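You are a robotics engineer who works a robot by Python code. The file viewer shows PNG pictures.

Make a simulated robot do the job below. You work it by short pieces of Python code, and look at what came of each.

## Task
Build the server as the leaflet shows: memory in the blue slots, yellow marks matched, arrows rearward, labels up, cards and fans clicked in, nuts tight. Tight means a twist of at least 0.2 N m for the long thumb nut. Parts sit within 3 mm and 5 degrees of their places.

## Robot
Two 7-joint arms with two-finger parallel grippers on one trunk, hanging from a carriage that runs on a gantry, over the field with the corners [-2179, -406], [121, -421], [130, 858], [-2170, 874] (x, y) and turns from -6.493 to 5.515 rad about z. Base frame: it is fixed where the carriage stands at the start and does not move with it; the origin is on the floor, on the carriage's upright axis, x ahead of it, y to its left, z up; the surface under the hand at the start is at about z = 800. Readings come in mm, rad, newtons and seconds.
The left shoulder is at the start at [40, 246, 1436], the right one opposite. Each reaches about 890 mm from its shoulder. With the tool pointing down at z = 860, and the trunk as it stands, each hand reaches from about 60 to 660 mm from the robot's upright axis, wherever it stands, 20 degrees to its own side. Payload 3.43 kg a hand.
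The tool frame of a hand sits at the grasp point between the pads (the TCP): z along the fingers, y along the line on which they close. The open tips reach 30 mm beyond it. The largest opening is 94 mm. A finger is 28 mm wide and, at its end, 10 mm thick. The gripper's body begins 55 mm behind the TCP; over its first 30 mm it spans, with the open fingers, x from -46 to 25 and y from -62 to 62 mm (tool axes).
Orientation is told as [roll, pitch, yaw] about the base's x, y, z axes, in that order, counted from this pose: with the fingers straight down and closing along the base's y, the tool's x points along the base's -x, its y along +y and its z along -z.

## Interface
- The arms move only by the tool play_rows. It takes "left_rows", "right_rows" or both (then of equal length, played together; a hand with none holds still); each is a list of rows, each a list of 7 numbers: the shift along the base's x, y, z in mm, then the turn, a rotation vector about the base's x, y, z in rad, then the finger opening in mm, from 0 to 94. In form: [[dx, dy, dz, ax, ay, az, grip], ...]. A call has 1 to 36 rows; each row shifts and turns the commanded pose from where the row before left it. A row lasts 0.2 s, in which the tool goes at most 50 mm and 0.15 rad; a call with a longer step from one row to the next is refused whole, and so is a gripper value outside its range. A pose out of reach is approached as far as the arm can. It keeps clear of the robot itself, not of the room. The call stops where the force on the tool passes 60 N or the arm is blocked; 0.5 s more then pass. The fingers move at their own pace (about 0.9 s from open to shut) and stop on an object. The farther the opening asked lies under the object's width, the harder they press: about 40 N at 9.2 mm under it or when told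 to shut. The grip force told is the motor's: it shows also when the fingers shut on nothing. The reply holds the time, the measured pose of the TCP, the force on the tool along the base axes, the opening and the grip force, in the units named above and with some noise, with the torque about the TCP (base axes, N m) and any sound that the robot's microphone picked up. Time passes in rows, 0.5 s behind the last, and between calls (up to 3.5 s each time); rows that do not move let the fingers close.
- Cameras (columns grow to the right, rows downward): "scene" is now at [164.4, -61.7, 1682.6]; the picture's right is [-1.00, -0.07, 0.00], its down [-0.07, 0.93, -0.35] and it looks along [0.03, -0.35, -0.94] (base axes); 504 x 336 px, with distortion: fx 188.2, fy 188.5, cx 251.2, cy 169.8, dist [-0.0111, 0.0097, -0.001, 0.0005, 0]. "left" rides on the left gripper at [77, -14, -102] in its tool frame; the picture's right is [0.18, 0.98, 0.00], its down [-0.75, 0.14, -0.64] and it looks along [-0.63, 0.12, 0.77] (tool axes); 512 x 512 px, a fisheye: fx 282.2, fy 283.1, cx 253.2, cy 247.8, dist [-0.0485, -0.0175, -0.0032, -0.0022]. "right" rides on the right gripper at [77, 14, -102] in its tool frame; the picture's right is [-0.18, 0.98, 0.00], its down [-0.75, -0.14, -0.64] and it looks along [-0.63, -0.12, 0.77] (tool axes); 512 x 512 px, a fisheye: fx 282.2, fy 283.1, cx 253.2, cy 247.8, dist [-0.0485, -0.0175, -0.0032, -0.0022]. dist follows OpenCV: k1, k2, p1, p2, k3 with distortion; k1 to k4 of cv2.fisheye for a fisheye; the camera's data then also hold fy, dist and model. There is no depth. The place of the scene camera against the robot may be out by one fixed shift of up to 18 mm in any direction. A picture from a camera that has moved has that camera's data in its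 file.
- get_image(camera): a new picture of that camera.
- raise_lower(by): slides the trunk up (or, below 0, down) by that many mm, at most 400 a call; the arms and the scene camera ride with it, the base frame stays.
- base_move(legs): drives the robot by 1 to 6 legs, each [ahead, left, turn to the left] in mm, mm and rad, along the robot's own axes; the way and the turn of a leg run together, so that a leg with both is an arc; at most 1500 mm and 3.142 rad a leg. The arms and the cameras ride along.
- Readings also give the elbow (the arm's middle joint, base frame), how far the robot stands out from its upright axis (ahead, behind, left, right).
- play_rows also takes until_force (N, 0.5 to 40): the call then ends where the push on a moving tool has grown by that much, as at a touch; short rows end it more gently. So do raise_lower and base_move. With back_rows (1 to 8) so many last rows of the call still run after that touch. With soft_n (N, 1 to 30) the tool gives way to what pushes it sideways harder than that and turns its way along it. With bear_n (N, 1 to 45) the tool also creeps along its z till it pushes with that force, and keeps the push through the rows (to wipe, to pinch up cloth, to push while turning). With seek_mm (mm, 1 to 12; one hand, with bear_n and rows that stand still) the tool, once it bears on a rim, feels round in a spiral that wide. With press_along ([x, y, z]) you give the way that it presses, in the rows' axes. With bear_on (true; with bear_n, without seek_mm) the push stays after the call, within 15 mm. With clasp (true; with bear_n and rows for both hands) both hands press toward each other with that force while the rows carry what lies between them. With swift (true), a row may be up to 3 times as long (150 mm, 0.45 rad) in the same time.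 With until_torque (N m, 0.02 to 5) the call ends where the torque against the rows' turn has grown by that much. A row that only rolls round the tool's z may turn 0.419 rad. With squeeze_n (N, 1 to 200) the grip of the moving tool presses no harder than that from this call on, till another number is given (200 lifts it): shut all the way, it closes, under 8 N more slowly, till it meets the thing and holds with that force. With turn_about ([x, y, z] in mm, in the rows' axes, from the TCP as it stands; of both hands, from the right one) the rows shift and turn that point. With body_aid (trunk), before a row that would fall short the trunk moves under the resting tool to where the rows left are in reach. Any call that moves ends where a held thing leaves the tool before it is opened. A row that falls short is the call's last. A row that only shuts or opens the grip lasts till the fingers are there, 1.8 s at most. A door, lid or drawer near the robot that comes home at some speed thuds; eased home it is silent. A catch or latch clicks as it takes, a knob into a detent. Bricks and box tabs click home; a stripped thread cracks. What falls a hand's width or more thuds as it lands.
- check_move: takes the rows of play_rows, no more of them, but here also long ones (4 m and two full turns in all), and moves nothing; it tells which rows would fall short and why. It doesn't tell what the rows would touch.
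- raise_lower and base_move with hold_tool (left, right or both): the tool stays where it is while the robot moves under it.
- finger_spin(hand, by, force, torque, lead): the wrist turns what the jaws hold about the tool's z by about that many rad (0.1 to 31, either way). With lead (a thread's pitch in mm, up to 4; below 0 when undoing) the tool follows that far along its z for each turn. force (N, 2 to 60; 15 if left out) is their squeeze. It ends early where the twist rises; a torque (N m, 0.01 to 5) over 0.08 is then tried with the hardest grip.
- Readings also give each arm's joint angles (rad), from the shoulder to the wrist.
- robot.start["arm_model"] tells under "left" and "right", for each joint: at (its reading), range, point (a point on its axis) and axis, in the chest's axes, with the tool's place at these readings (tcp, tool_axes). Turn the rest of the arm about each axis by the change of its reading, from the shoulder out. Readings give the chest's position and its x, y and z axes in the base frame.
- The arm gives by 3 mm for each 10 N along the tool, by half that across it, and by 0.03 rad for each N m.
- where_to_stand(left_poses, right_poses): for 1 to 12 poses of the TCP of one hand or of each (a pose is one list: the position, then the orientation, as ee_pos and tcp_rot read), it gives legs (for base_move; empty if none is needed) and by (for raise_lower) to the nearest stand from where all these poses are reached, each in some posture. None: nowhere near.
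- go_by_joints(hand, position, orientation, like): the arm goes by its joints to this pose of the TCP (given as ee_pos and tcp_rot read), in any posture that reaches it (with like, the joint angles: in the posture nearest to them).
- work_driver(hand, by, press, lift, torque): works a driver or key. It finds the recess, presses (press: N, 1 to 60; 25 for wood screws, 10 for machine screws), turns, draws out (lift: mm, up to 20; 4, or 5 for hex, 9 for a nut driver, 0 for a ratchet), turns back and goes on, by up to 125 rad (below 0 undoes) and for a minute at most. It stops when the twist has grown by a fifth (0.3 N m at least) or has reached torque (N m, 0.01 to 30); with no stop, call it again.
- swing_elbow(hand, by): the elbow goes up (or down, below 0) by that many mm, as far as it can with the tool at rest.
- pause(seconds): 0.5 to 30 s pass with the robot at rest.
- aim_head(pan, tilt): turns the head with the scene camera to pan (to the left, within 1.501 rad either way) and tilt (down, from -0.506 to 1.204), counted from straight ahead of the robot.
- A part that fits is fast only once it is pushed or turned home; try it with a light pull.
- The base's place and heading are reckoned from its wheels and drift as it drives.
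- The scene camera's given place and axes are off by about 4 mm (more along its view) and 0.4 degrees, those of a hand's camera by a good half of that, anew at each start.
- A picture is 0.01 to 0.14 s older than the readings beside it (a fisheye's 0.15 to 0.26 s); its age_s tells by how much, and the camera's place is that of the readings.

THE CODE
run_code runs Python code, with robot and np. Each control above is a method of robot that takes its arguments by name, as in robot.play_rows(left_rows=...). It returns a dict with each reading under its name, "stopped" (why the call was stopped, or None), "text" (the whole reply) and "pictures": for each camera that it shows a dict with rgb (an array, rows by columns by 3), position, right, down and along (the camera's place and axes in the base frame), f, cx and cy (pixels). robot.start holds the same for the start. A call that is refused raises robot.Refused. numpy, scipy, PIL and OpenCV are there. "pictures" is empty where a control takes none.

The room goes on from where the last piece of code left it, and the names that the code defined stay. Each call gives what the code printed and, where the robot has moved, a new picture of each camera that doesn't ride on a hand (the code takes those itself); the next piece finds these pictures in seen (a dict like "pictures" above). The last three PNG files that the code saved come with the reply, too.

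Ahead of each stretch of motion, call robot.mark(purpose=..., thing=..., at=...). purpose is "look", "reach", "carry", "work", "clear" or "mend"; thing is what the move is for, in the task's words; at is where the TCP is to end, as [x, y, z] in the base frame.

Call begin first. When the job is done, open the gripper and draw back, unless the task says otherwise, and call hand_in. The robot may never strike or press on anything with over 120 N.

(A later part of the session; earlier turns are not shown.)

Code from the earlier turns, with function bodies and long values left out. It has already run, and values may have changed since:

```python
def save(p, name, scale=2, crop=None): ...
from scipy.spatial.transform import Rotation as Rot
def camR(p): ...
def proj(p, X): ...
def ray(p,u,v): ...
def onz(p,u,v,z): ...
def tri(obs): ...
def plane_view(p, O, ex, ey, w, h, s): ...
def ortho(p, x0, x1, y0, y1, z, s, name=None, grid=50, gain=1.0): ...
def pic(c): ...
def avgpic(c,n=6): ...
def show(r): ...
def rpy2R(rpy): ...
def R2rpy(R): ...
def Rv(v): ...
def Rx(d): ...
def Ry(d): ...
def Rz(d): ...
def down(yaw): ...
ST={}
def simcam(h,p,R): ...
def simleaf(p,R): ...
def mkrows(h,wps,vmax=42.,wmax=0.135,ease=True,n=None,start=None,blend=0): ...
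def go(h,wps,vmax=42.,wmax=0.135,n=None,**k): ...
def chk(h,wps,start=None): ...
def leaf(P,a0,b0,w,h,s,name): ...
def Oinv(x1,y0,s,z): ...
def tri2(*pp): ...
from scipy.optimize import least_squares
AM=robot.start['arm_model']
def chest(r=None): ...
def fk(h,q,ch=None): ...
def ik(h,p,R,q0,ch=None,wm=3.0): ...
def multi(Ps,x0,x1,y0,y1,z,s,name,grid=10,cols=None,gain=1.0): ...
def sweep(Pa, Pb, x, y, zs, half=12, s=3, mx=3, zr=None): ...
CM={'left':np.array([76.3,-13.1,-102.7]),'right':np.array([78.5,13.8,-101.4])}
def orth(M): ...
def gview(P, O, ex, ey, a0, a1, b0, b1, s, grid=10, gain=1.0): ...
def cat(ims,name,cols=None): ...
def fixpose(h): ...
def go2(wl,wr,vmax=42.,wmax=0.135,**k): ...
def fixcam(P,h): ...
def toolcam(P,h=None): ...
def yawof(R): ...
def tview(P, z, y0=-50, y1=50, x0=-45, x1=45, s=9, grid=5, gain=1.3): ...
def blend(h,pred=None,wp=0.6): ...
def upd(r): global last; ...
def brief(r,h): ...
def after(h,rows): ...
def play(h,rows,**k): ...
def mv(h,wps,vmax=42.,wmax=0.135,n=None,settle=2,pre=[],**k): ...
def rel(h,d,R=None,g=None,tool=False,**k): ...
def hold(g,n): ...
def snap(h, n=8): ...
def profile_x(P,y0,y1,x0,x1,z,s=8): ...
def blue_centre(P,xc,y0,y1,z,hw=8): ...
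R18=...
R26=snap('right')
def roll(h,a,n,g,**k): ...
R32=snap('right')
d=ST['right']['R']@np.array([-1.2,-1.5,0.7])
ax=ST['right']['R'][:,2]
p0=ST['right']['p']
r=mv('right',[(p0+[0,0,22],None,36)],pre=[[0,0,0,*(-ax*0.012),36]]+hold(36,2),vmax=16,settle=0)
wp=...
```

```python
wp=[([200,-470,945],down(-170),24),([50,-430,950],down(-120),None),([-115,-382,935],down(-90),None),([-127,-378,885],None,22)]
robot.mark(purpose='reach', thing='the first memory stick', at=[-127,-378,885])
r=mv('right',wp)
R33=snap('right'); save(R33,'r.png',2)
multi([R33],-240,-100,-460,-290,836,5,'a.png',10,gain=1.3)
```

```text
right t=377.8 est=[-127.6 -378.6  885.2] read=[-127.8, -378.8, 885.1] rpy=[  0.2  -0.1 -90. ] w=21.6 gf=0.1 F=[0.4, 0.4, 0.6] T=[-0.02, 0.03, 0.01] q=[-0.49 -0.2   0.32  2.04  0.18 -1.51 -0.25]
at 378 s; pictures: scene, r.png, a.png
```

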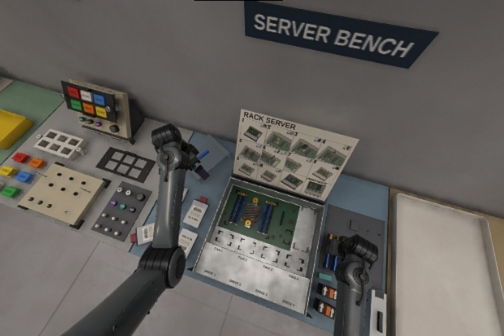

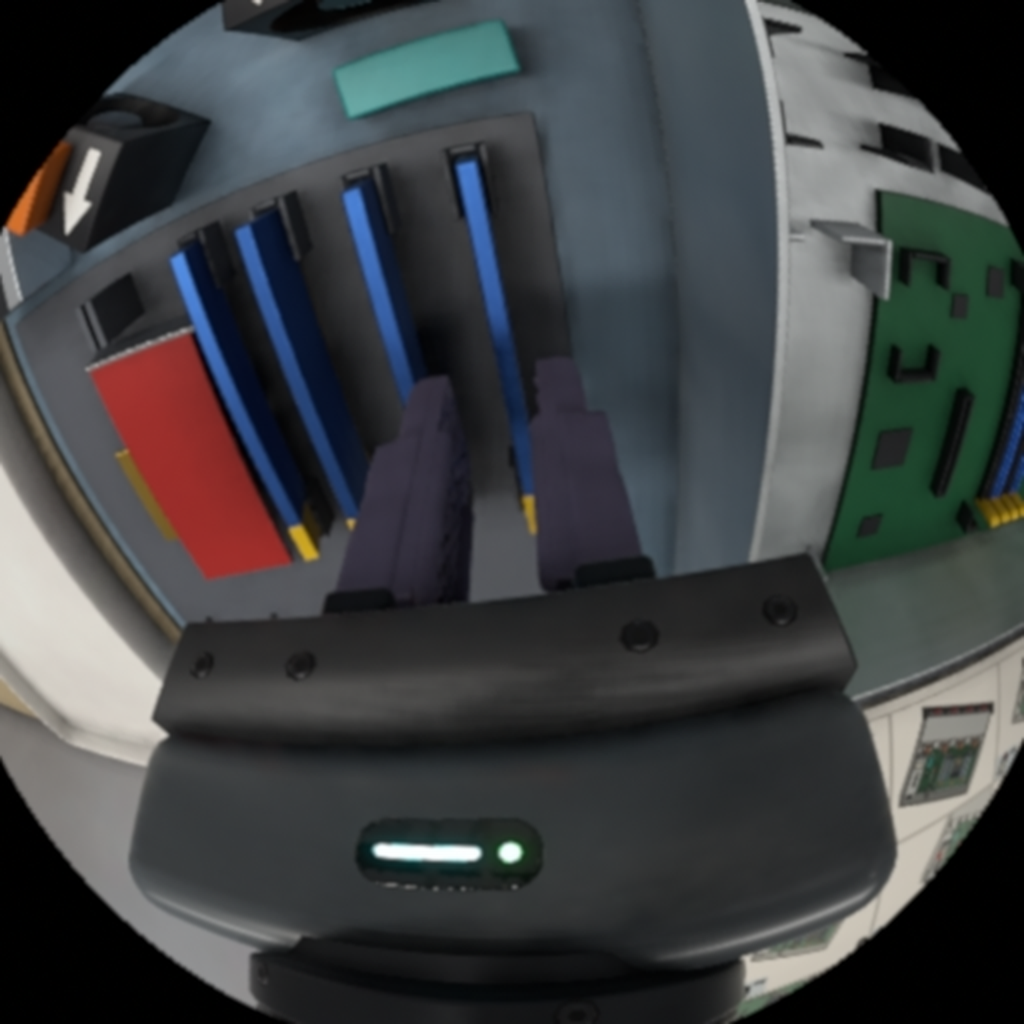

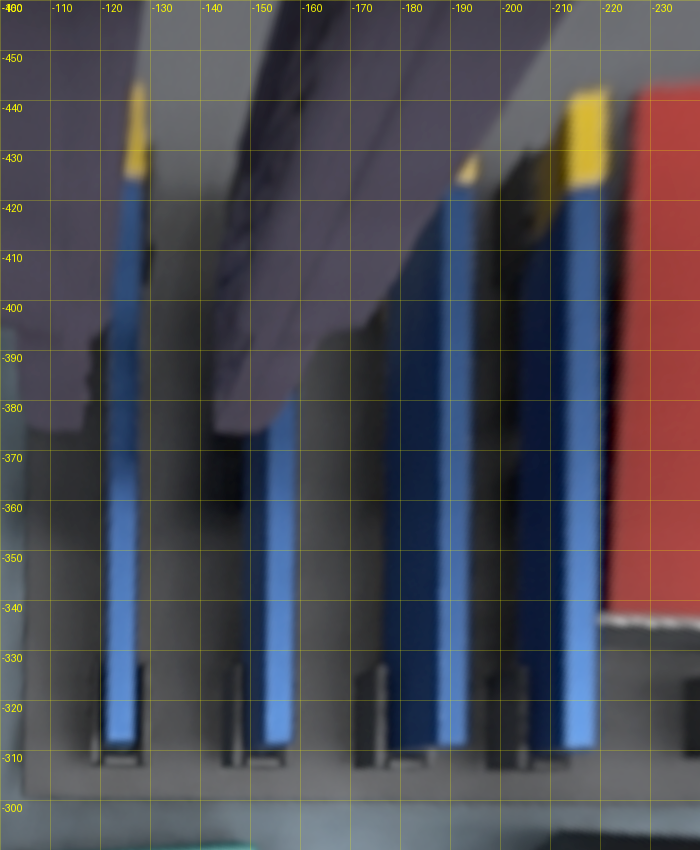

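```python
r=mv('right',[([-124.8,-378,870],down(-90.7),18),([-124.8,-378,851],None,18)],vmax=12,settle=1)
r=play('right',hold(0,4))
R34=snap('right'); save(R34,'r.png',2); cat([tview(R34,15,-30,30,-80,80,6)],'a.png')
```

```text
right t=379.1 est=[-123.6 -378.1  851.2] read=[-122.0, -377.6, 851.8] rpy=[ -0.1  -0.1 -90.7] w=17.7 gf=0.0 F=[-0.2, 0.0, 0.1] T=[-0.02, 0.01, 0.01] q=[-0.47 -0.19  0.31  1.93  0.19 -1.42 -0.22]
right t=380.4 est=[-124.2 -378.6  851. ] read=[-125.2, -380.0, 850.5] rpy=[ -0.4  -0.2 -90.6] w=5.0 gf=39.8 F=[-5.5, -0.2, 0.4] T=[-0.03, 0.16, 0.14] q=[-0.48 -0.18  0.3   1.93  0.19 -1.42 -0.22]
at 380 s; pictures: scene, r.png, a.png
```

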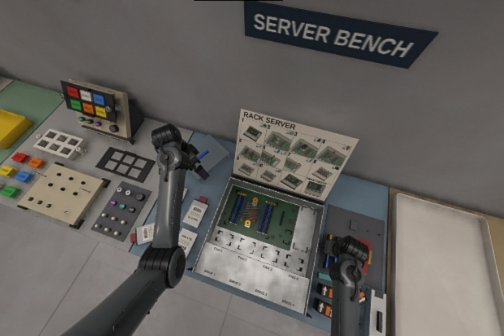

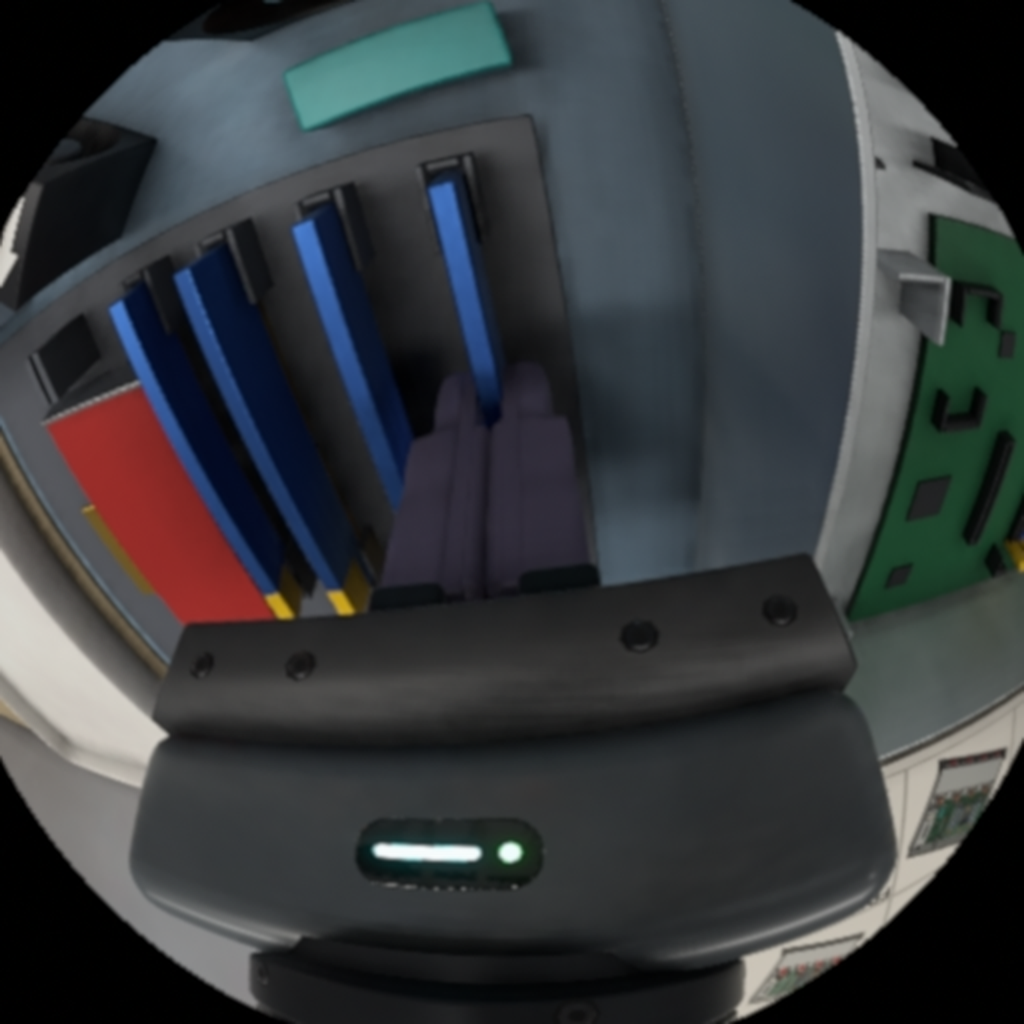

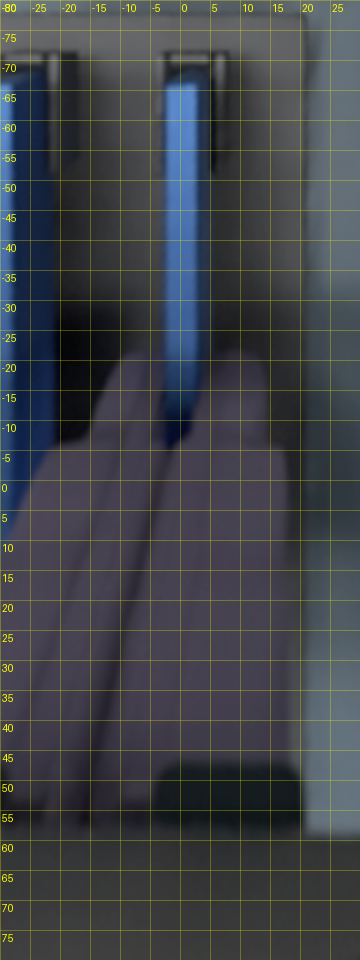

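```python
robot.mark(purpose='carry', thing='the first memory stick', at=[151.2,-431,892])
p0=ST['right']['p']
pre=[[-0.8,0,2,0,0,0,0],[0,0,8,0,0,0,0],[0,0,14,0,0,0,0]]
wp=[(p0+[0,0,60],None,None),([-100,-385,957],None,None),([125,-428,957],None,None),([151.2,-431,925],down(-90.7),None),([151.2,-431,890],None,None)]
c=chk('right',wp)
if 'every row' in c['text']:
    r=mv('right',wp,pre=pre)
    R35=snap('right'); L22=snap('left'); save(R35,'r.png',2)
    multi([R35,L22],110,200,-520,-340,832,5.5,'a.png',10,gain=1.3)
```

```text
every row is in reach
right t=383.7 est=[ 151.3 -430.8  889.7] read=[151.8, -430.4, 889.3] rpy=[  0.1   0.1 -90.7] w=4.9 gf=39.8 F=[0.5, 0.4, -1.4] T=[0.02, 0.0, 0.0] q=[-0.05  0.04 -0.5   1.67  0.19 -1.61  0.64]
at 384 s; pictures: scene, r.png, a.png
```

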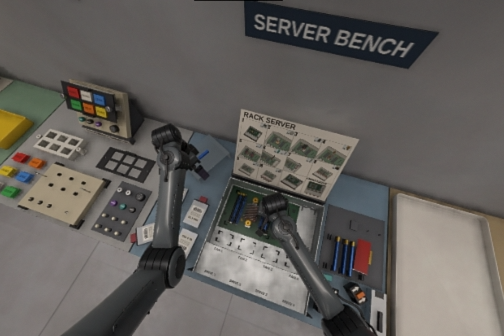

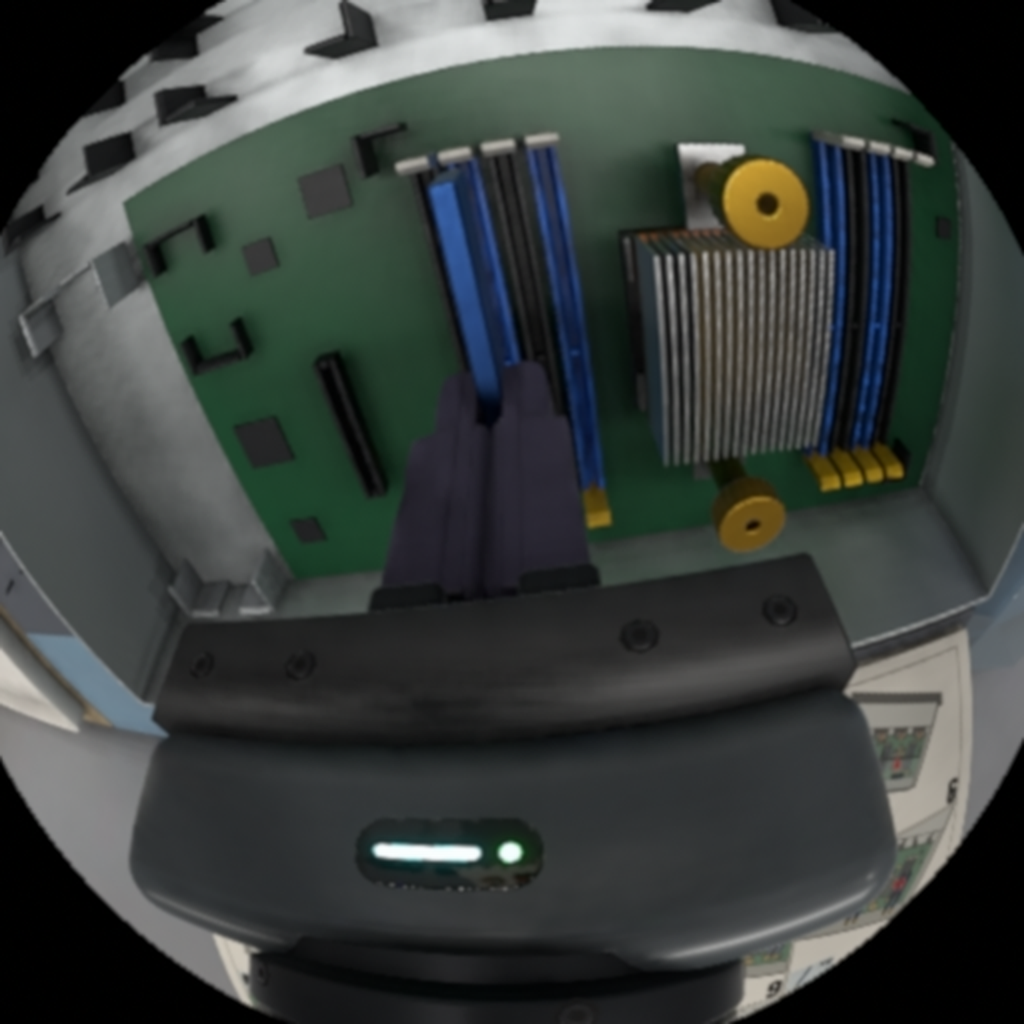

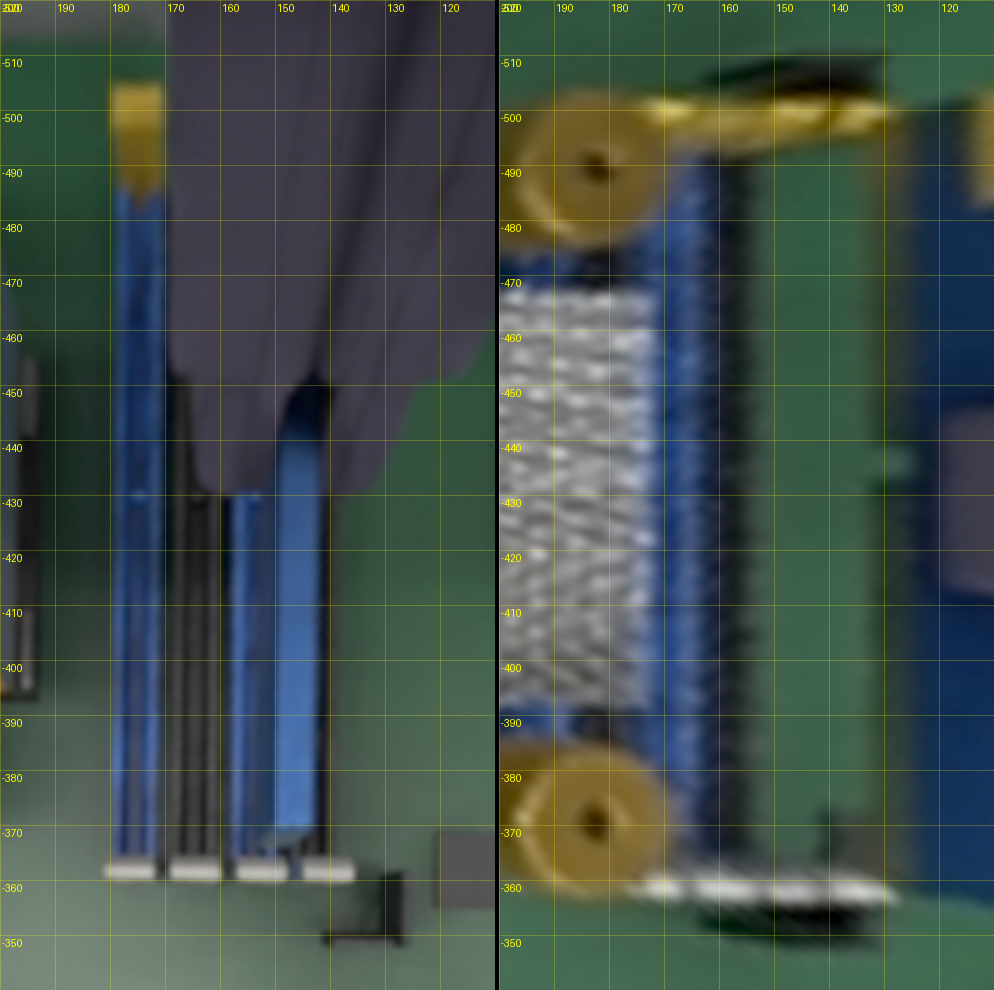

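```python
a=ortho(R35,130,190,-450,-345,816,8,None,5,1.5); b=tview(R35,15,-20,20,-80,10,9,5,1.5); c=ortho(L22,105,175,-515,-345,845,5.3,None,5,1.8)
cat([a,b,c],'a.png')
print([round(blue_centre(R35,176,y,y+10,816),1) for y in (-485,-460,-440,-420,-400,-378)])
```

```text
[np.float64(174.9), np.float64(175.4), np.float64(175.5), np.float64(175.9), np.float64(175.9), np.float64(176.2)]
at 384 s; pictures: a.png
```

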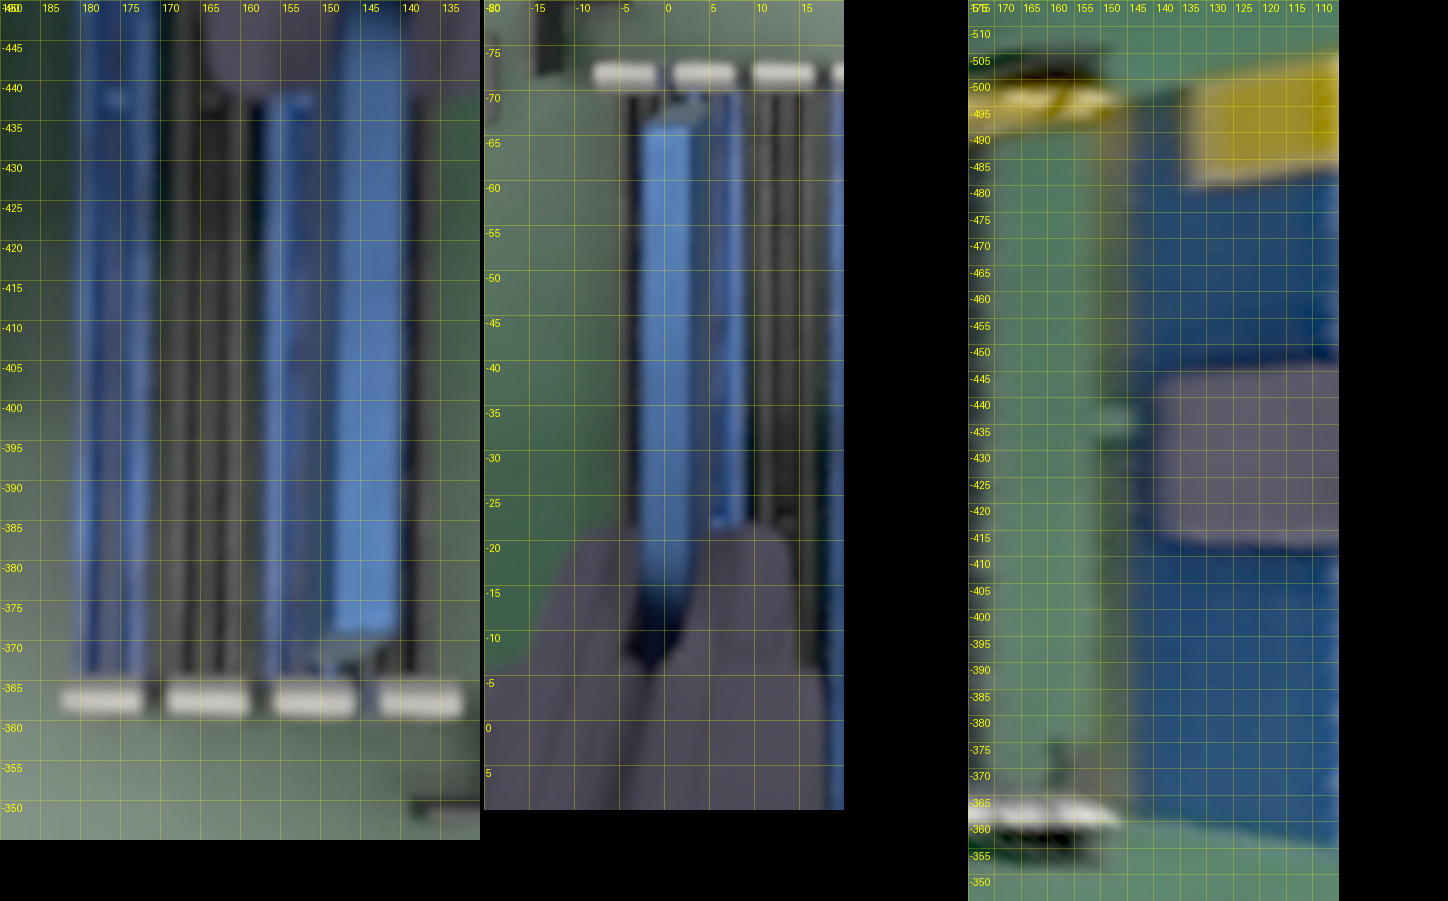

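```python
robot.mark(purpose='carry', thing='the first memory stick', at=[151.4,-430.8,858])
r=play('right',[[0.1,0,-4,0,0,0,0]]+[[0,0,-4,0,0,0,0]]*4+[[0,0,-2,0,0,0,0]]*9,until_force=6)
R36=snap('right'); L23=snap('left')
a=ortho(R36,130,190,-450,-345,816,8,None,5,1.5); b=tview(R36,15,-20,20,-80,10,9,5,1.5); c=ortho(L23,105,175,-515,-345,832,5.3,None,5,1.8)
cat([a,b,c],'a.png')
```

```text
right t=386.3 est=[ 153.2 -429.4  864.1] read=[153.2, -428.8, 863.7] rpy=[  0.2   0.3 -90.7] w=4.9 gf=39.3 F=[2.0, 1.3, -1.6] T=[0.12, -0.05, -0.03] q=[-0.05  0.01 -0.48  1.59  0.18 -1.54  0.62]
   >> stopped in row 10 (right hand): the force on the tool changed by as much as was asked; the commanded pose now lies on the row's line, as far along as the tool got
at 386 s; pictures: scene, a.png
```

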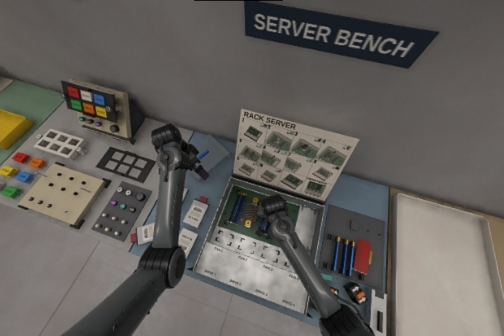

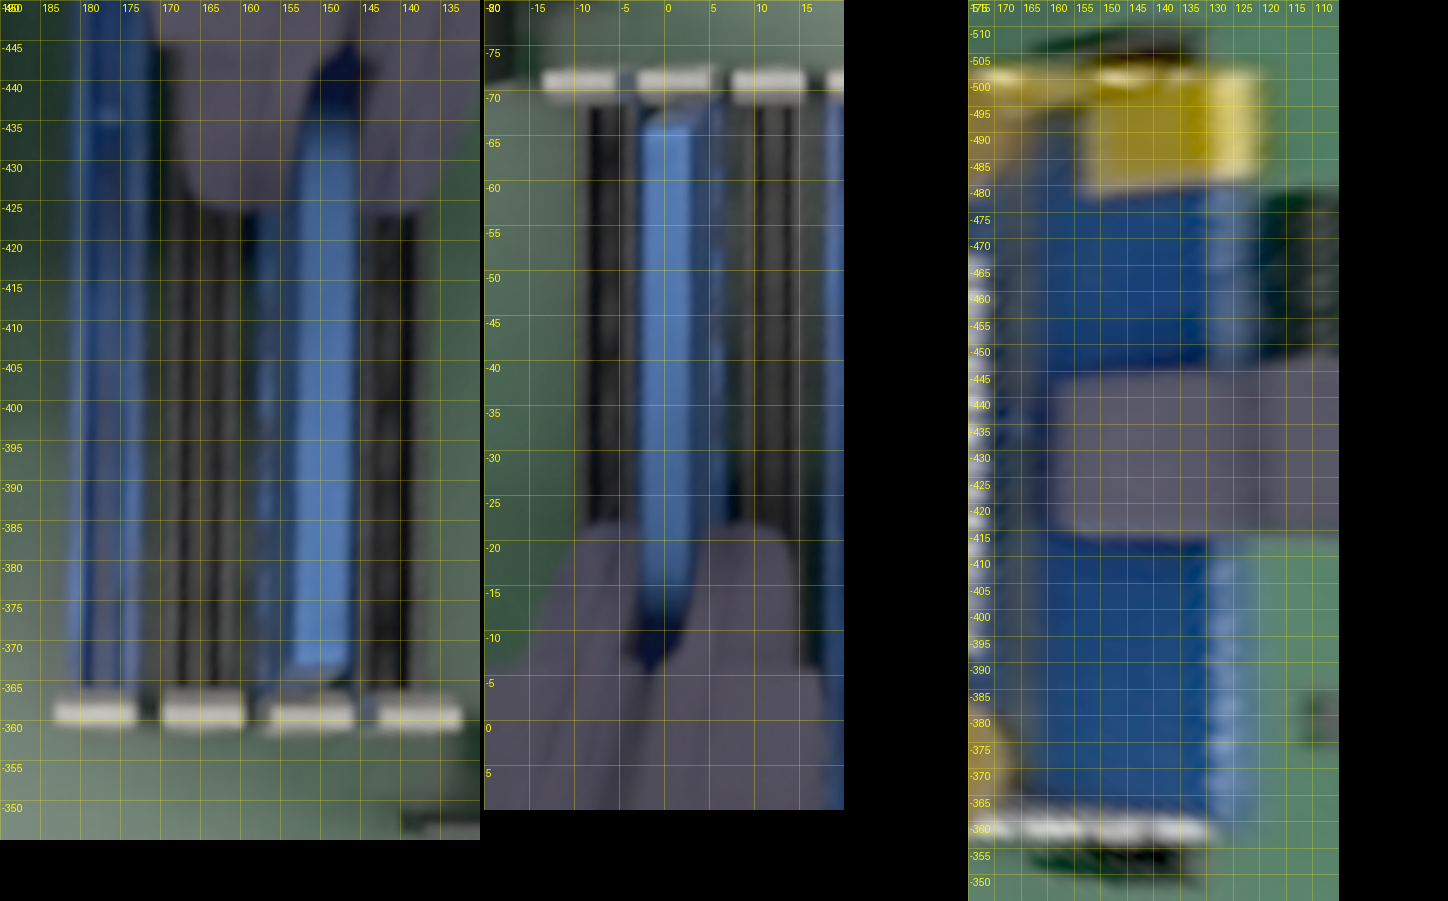

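```python
robot.mark(purpose='work', thing='the first memory stick', at=[152.5,-429.5,856])
r=play('right',[[0,0,-1.2,0,0,0,0]]*14,until_force=22)
R37=snap('right'); L24=snap('left')
a=ortho(R37,130,190,-450,-345,816,8,None,5,1.5); b=tview(R37,15,-20,20,-80,10,9,5,1.5); c=ortho(L24,105,175,-515,-345,832,5.3,None,5,1.8)
cat([a,b,c],'a.png')
```

```text
right t=389.5 est=[ 152.2 -430.1  858. ] read=[151.9, -430.1, 858.1] rpy=[ -0.2  -0.1 -90.5] w=4.9 gf=40.5 F=[-1.1, 2.7, 1.7] T=[-0.02, 0.03, 0.01] q=[-0.05  0.02 -0.49  1.57  0.19 -1.52  0.63]
   >> heard: snap | stopped in row 13 (right hand): the force on the tool changed by as much as was asked; the commanded pose now lies on the row's line, as far along as the tool got
at 389 s; pictures: scene, a.png
```

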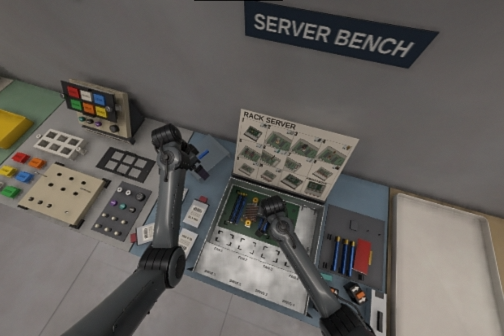

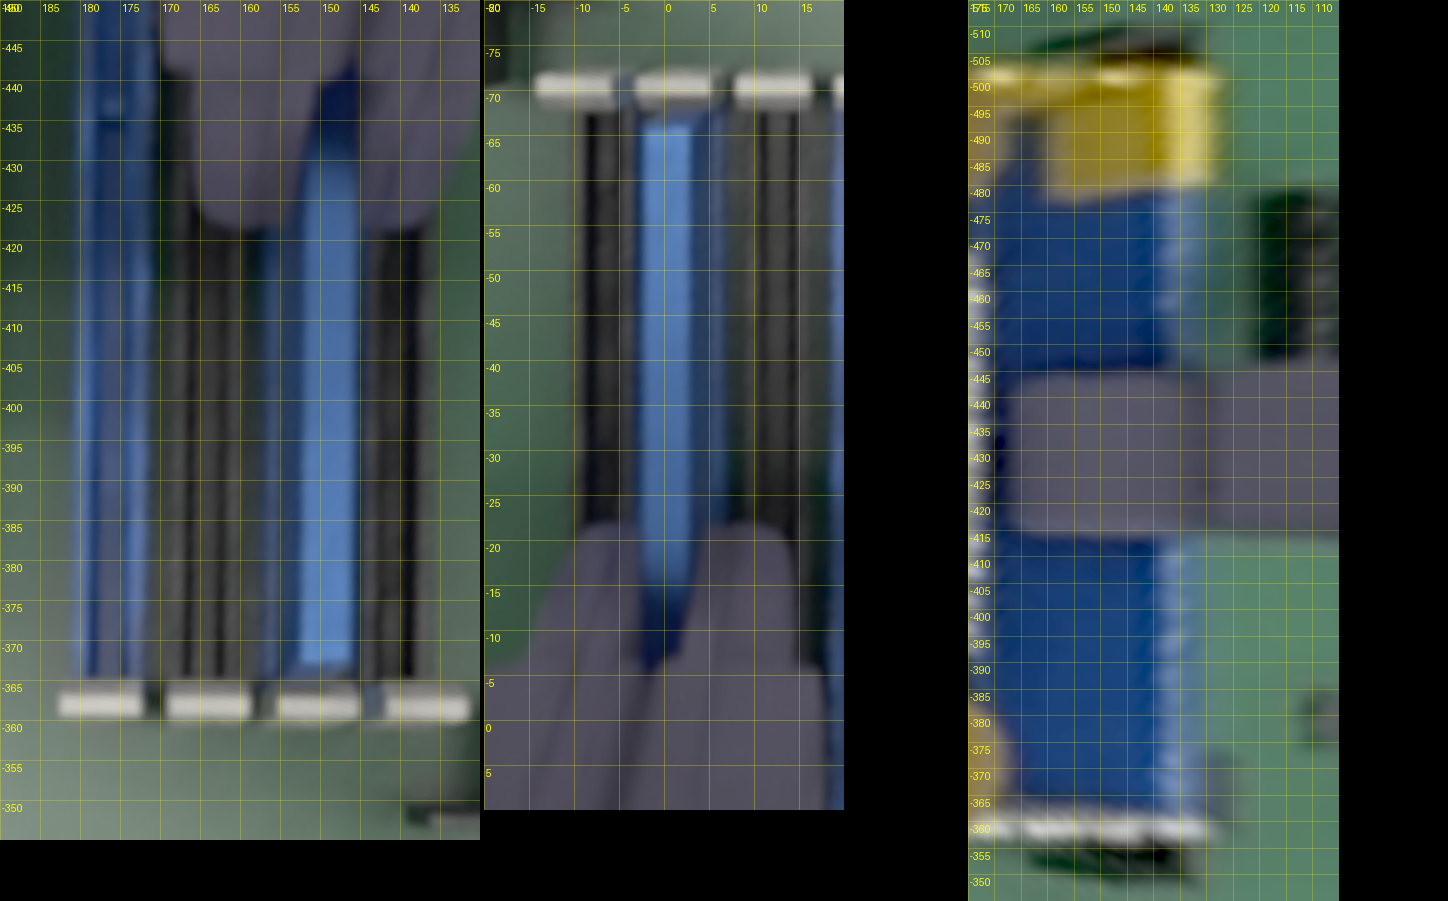

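```python
r=play('right',[[0,0,1.1,0,0,0,0]]*2+hold(0,2)); print(r['right_mean force'])
```

```text
right t=390.3 est=[ 152.1 -430.1  859.4] read=[151.7, -430.2, 858.3] rpy=[ -0.    0.1 -90.5] w=4.9 gf=40.1 F=[-0.2, 0.2, -8.5] T=[-0.03, 0.06, 0.03] q=[-0.05  0.01 -0.48  1.58  0.18 -1.52  0.62]
[-1.17, 0.49, -8.35]
at 390 s; pictures: scene
```

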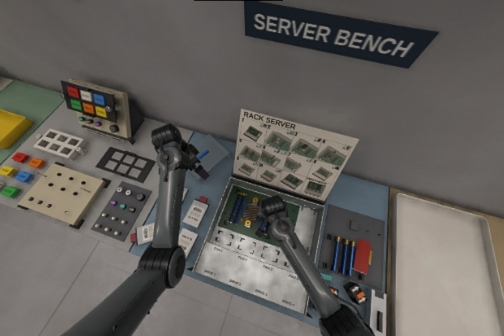

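```python
def to_dimm(xs,name):
    p0=ST['right']['p'].copy()
    wp=[(p0+[0,0,30],None,13),([p0[0]-25,-425,938],None,20),([xs+50,-385,938],None,None),([xs,-378,905],None,None),([xs,-378,880],down(-90.7),None)]
    c=chk('right',wp)
    if 'every row' not in c['text']: return None
    robot.mark(purpose='reach', thing=name, at=[xs,-378,880])
    mv('right',wp,pre=[[0,0,-1.5,0,0,0,13]]+hold(13,2))
    P=snap('right'); ortho(P,xs-45,xs+35,-455,-295,836,5.5,'a.png',5,1.4); return P
R38=to_dimm(-156.5,'the second memory stick')
```

```text
every row is in reach
right t=394.3 est=[-156.3 -378.2  880. ] read=[-156.2, -377.7, 880.3] rpy=[  0.2   0.1 -91. ] w=19.6 gf=0.1 F=[-0.1, -0.1, -0.3] T=[-0.05, 0.0, 0.02] q=[-0.43 -0.21  0.34  2.    0.61 -1.52 -0.68]
at 394 s; pictures: scene, a.png
```

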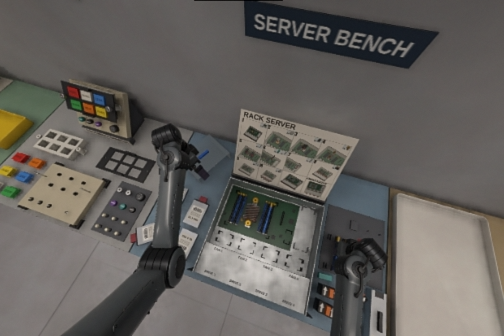

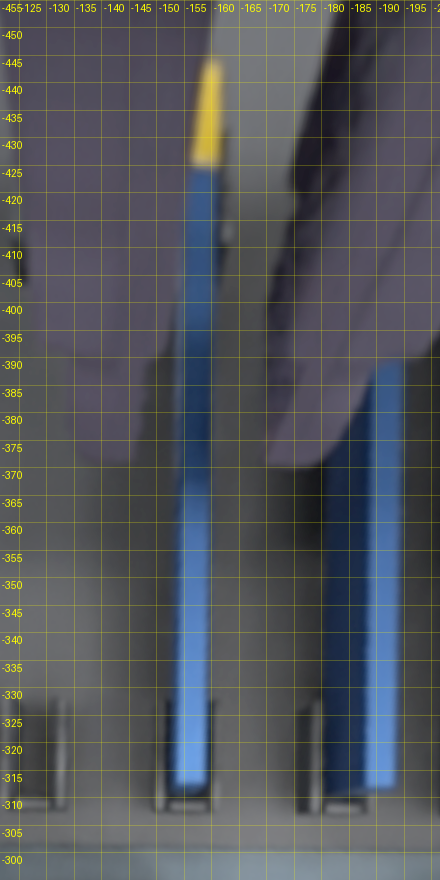

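```python
def grip_dimm(x,y,yaw=-90.9):
    mv('right',[([x,y,868],down(yaw),18),([x,y,851],None,18)],vmax=12,settle=1)
    return play('right',hold(0,4))
def carry_dimm(xt,name,fx=0):
    robot.mark(purpose='carry', thing=name, at=[xt,-430.5,888])
    p0=ST['right']['p'].copy(); dx=float(np.clip(fx*0.15,-1.5,1.5))
    pre=[[dx,0,2,0,0,0,0],[0,0,8,0,0,0,0],[0,0,14,0,0,0,0]]
    wp=[(p0+[0,0,55],None,None),([max(p0[0]+30,-135),-395,950],None,None),([xt-28,-428,952],None,None),([xt,-430.5,922],down(-90.7),None),([xt,-430.5,888],None,None)]
    c=chk('right',wp)
    if 'every row' not in c['text']: return None
    mv('right',wp,pre=pre); return look_dimm(xt)
def look_dimm(xt):
    P=snap('right'); Q=snap('left')
    a=ortho(P,xt-35,xt+35,-450,-345,816,8,None,5,1.5); b=tview(P,15,-20,20,-80,10,9,5,1.5); c=ortho(Q,xt-45,xt+25,-515,-345,ST['right']['p'][2]-45,5.3,None,5,1.8)
    cat([a,b,c],'a.png'); return P,Q
r=grip_dimm(-157.5,-378.2)
R39=carry_dimm(176,'the second memory stick',r['right_wrist_force'][0])
```

```text
right t=395.3 est=[-155.3 -378.6  879.9] read=[-155.2, -377.9, 879.8] rpy=[  0.3   0.2 -91.1] w=17.6 gf=0.1 F=[-0.9, 0.3, 0.0] T=[0.0, 0.02, 0.0] q=[-0.43 -0.21  0.34  1.99  0.61 -1.51 -0.68]
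   >> right hand out of reach, approached as far as the arm can: row 1 (row 1: the arm would meet the robot's body; short by 4.0 mm and 0.0 rad)
right t=396.6 est=[-155.3 -378.6  879.8] read=[-155.2, -377.8, 879.7] rpy=[  0.3   0.2 -91.1] w=0.0 gf=30.9 F=[0.5, 0.0, -0.3] T=[0.01, 0.01, 0.03] q=[-0.43 -0.21  0.34  1.99  0.61 -1.51 -0.68]
every row is in reach
right t=399.9 est=[ 175.  -430.4  887.9] read=[173.2, -429.4, 887.5] rpy=[  0.   -0.1 -90.7] w=0.0 gf=31.4 F=[0.3, 0.5, -0.7] T=[0.02, -0.03, -0.02] q=[ 0.01  0.01 -0.63  1.59  0.57 -1.6   0.38]
at 400 s; pictures: scene, a.png
```

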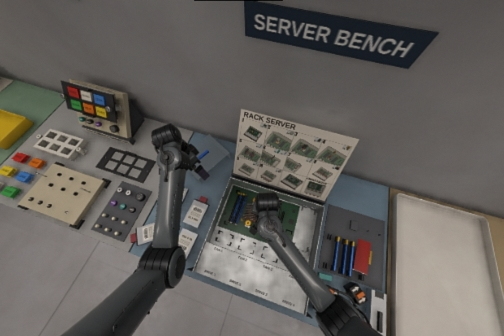

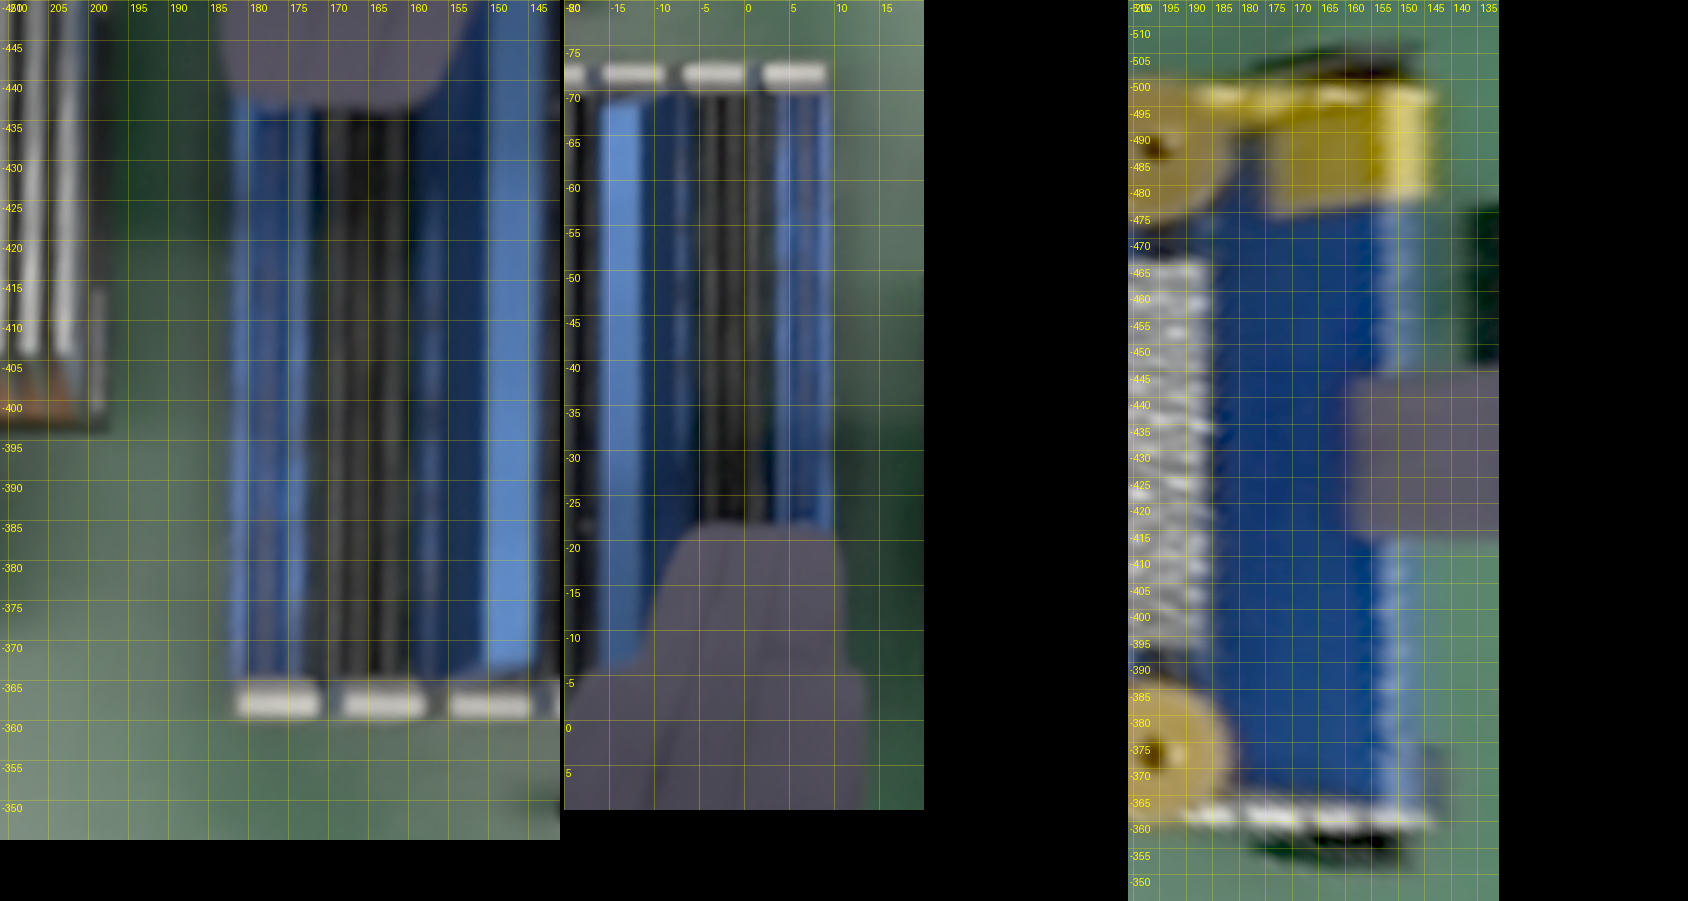

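```python
class Short(Exception): pass
_play0=play
def play(h,rows,**k):
    r=_play0(h,rows,**k)
    if 'out of reach' in r['text']: raise Short('fell short')
    if r['stopped'] and not any(x in k for x in ('until_force','until_torque','seek_mm')): raise Short(r['stopped'])
    return r
print(last['right_elbow'])
robot.mark(purpose='mend', thing='the second memory stick', at=list(ST['right']['p']))
r=upd(robot.swing_elbow(hand='right',by=160)); blend('right'); brief(r,'right'); print(r['right_elbow'])
def trip(xs,xt,yaw):
    p0=ST['right']['p'].copy()
    wp=[(p0+[0,0,20],None,13),([p0[0]-25,-425,938],None,20),([xs+50,-385,938],down(yaw),None),([xs,-378,905],None,None),([xs,-378,851],None,None),([xs,-378,905],None,None),([max(xs+30,-135),-395,950],None,None),([xt-28,-428,952],None,None),([xt,-430.5,922],None,None),([xt,-430.5,856],None,None)]
    return chk('right',wp)
for xs,xt in ((-157,176),(-191,276),(-218,300)): trip(xs,xt,-90.7)
```

```text
[-81.8, -188.3, 1099.2]
right t=401.3 est=[ 173.8 -430.8  887.7] read=[174.0, -429.9, 887.4] rpy=[  0.1  -0.3 -90.6] w=0.0 gf=31.3 F=[1.5, -0.6, -0.7] T=[-0.02, 0.0, -0.02] q=[ 0.1  -0.05 -0.72  1.48  1.23 -1.6  -0.18]
   >> right hand out of reach, approached as far as the arm can: row 1
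[-54.7, -206.6, 1104.0]
right hand would fall short: row 11, 14 (row 11: the arm would meet the robot's body; short by 14.0 mm and 0.0 rad; another posture of the arm reaches the last pose; with body_aid the robot looks for a place from which the rows are in reach)
right hand would fall short: row 12, 15 (row 12: the arm would meet the robot's body; short by 7.0 mm and 0.0 rad; another posture of the arm reaches the last pose; with body_aid the robot looks for a place from which the rows are in reach)
right hand would fall short: row 12, 16 (row 12: the arm would meet the robot's body; short by 6.0 mm and 0.0 rad; another posture of the arm reaches the last pose; with body_aid the robot looks for a place from which the rows are in reach)
at 401 s; pictures: scene
```

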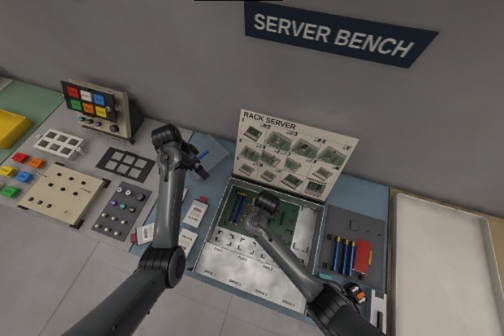

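```python
def iknear(h,p,R,q0,w=2.0):
    rg=np.array(AM[h]['range']); q0=np.array(q0,float)
    def f(q):
        pp,RR,_=fk(h,q); return np.r_[pp-p,200*Rot.from_matrix(RR@R.T).as_rotvec(),w*(q-q0)]
    s=least_squares(f,np.clip(q0,rg[:,0]+1e-3,rg[:,1]-1e-3),bounds=(rg[:,0],rg[:,1])); return s.x,np.linalg.norm(s.fun[:6])
def jpath(h,qa,qb,n=9):
    for t in np.linspace(0,1,n):
        p,R,pts=fk(h,qa+(qb-qa)*t); print(np.round(p),'z',np.round(R[:,2],2),'cam',np.round(p+R@CM[h]),'elbow',np.round(pts[3]))
qa,e=iknear('right',np.array([150,-400,990.]),down(-90),ST['right']['q']); print(qa,e)
for yaw,like in ((89.3,[1.1,1.15,-1.9,1.95,-0.9,-0.3,-0.5]),(-90.7,[0.0,0.8,-0.7,2.1,-1.1,-1.0,1.6])):
    qb,e=iknear('right',np.array([-157,-378,960.]),down(yaw),like); print(yaw,qb,e); jpath('right',qa,qb)
```

```text
[ 0.248  0.31  -1.045  1.931  1.062 -1.997  0.324] 0.04120228301465654
89.3 [ 1.096  1.393 -1.932  2.216 -0.895 -0.532 -0.597] 0.013754750668026254
[ 150. -400.  990.] z [ 0.  0. -1.] cam [ 164. -322. 1091.] elbow [-151. -280. 1119.]
[ 133. -459. 1001.] z [-0.07 -0.31 -0.95] cam [ 119. -354. 1074.] elbow [-184. -317. 1142.]
[ 125. -501. 1014.] z [-0.04 -0.54 -0.84] cam [  76. -395. 1068.] elbow [-217. -348. 1172.]
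[ 117. -523. 1018.] z [ 0.06 -0.66 -0.75] cam [  37. -437. 1071.] elbow [-249. -371. 1207.]
[  98. -525. 1009.] z [ 0.17 -0.67 -0.73] cam [   3. -470. 1076.] elbow [-282. -384. 1245.]
[  59. -511.  990.] z [ 0.23 -0.59 -0.78] cam [ -32. -491. 1078.] elbow [-314. -387. 1284.]
[  -1. -482.  968.] z [ 0.21 -0.44 -0.87] cam [ -72. -497. 1075.] elbow [-344. -380. 1322.]
[ -77. -438.  956.] z [ 0.12 -0.24 -0.96] cam [-119. -486. 1068.] elbow [-372. -362. 1357.]
[-157. -378.  960.] z [-0.  0. -1.] cam [-172. -456. 1061.] elbow [-397. -335. 1386.]
-90.7 [-0.158  1.283 -0.507  2.196 -1.168 -0.615  2.444] 0.027784698101240308
[ 150. -400.  990.] z [ 0.  0. -1.] cam [ 164. -322. 1091.] elbow [-151. -280. 1119.]
[ 101. -449.  979.] z [-0.1  -0.2  -0.97] cam [ 130. -353. 1060.] elbow [-195. -276. 1127.]
[  64. -487.  975.] z [-0.13 -0.38 -0.92] cam [  96. -378. 1036.] elbow [-237. -272. 1141.]
[  36. -509.  972.] z [-0.09 -0.5  -0.86] cam [  63. -392. 1019.] elbow [-276. -269. 1160.]
[  14. -514.  968.] z [-0.01 -0.55 -0.84] cam [  31. -393. 1010.] elbow [-312. -266. 1185.]
[ -11. -500.  960.] z [ 0.08 -0.51 -0.85] cam [  -4. -380. 1007.] elbow [-344. -264. 1214.]
[ -44. -470.  951.] z [ 0.13 -0.4  -0.91] cam [ -45. -356. 1013.] elbow [-371. -265. 1247.]
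[ -93. -427.  948.] z [ 0.11 -0.22 -0.97] cam [ -92. -327. 1030.] elbow [-393. -267. 1284.]
[-157. -378.  960.] z [ 0. -0. -1.] cam [-142. -300. 1061.] elbow [-409. -272. 1323.]
at 401 s; pictures: none, as the robot has not moved
```

```python
wp=[([172,-428,925],None,20),([140,-420,975],None,None)]
c=chk('right',wp)
qb,e=iknear('right',np.array([-157,-378,955.]),down(89.1),[1.1,1.15,-1.9,1.95,-0.9,-0.3,-0.5])
if 'every row' in c['text']:
    robot.mark(purpose='mend', thing='the second memory stick', at=[-157,-378,955])
    mv('right',wp,settle=0)
    jpath('right',ST['right']['q'],qb,5)
    r=upd(robot.go_by_joints(hand='right',position=[-157,-378,955],orientation=[0,0,float(np.radians(89.1))],like=[float(x) for x in qb])); blend('right'); brief(r,'right'); print(r['right_elbow'])
    def trip2(xs,xt):
        wp=[([xs,-378,905],None,None),([xs,-378,851],None,None),([xs,-378,905],None,None),([max(xs+30,-135),-395,950],None,None),([xt-28,-428,952],None,None),([xt,-430.5,922],None,None),([xt,-430.5,856],None,None)]
        return chk('right',wp)
    for xs,xt in ((-157,176),(-191,276),(-218,300)): trip2(xs,xt)
```

```text
every row is in reach
right t=402.5 est=[ 140.7 -419.6  974.4] read=[141.7, -418.8, 973.9] rpy=[ -0.   -0.2 -90.6] w=19.9 gf=0.2 F=[0.5, -0.3, 0.0] T=[0.01, -0.01, 0.01] q=[ 0.22  0.28 -0.98  1.86  1.11 -1.95  0.21]
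[ 142. -419.  973.] z [-0. -0. -1.] cam [ 157. -341. 1074.] elbow [-146. -271. 1116.]
[ 122. -520. 1007.] z [-0.05 -0.55 -0.83] cam [  74. -414. 1061.] elbow [-212. -343. 1167.]
[ 101. -540. 1007.] z [ 0.16 -0.68 -0.72] cam [   6. -484. 1073.] elbow [-278. -383. 1240.]
[   2. -490.  965.] z [ 0.21 -0.45 -0.87] cam [ -69. -504. 1071.] elbow [-341. -381. 1319.]
[-157. -378.  956.] z [ 0.  0. -1.] cam [-172. -456. 1057.] elbow [-395. -337. 1384.]
right t=405.8 est=[-157.3 -376.8  954.7] read=[-156.3, -378.2, 955.1] rpy=[-0.1 -0.1 89. ] w=19.9 gf=0.0 F=[-0.1, 0.3, -0.4] T=[-0.01, 0.02, 0.01] q=[ 1.1   1.38 -1.96  2.2  -0.86 -0.53 -0.61]
[-394.6, -341.7, 1386.5]
every row is in reach
every row is in reach
every row is in reach
at 406 s; pictures: scene
```

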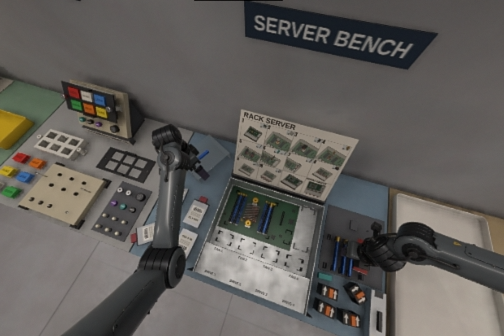

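```python
robot.mark(purpose='reach', thing='the second memory stick', at=[-157.5,-378,880])
r=mv('right',[([-157.5,-378,880],down(89.1),20)],vmax=30)
R40=snap('right'); ortho(R40,-200,-120,-460,-295,836,5.5,'a.png',5,1.4)
```

```text
right t=407.3 est=[-157.7 -378.   881.3] read=[-158.3, -380.0, 883.3] rpy=[-0.1 -0.1 89. ] w=19.9 gf=0.0 F=[-0.2, -0.1, -1.5] T=[-0.03, 0.01, 0.0] q=[ 0.96  1.24 -2.    1.99 -0.65 -0.53 -0.71]
at 407 s; pictures: scene, a.png
```

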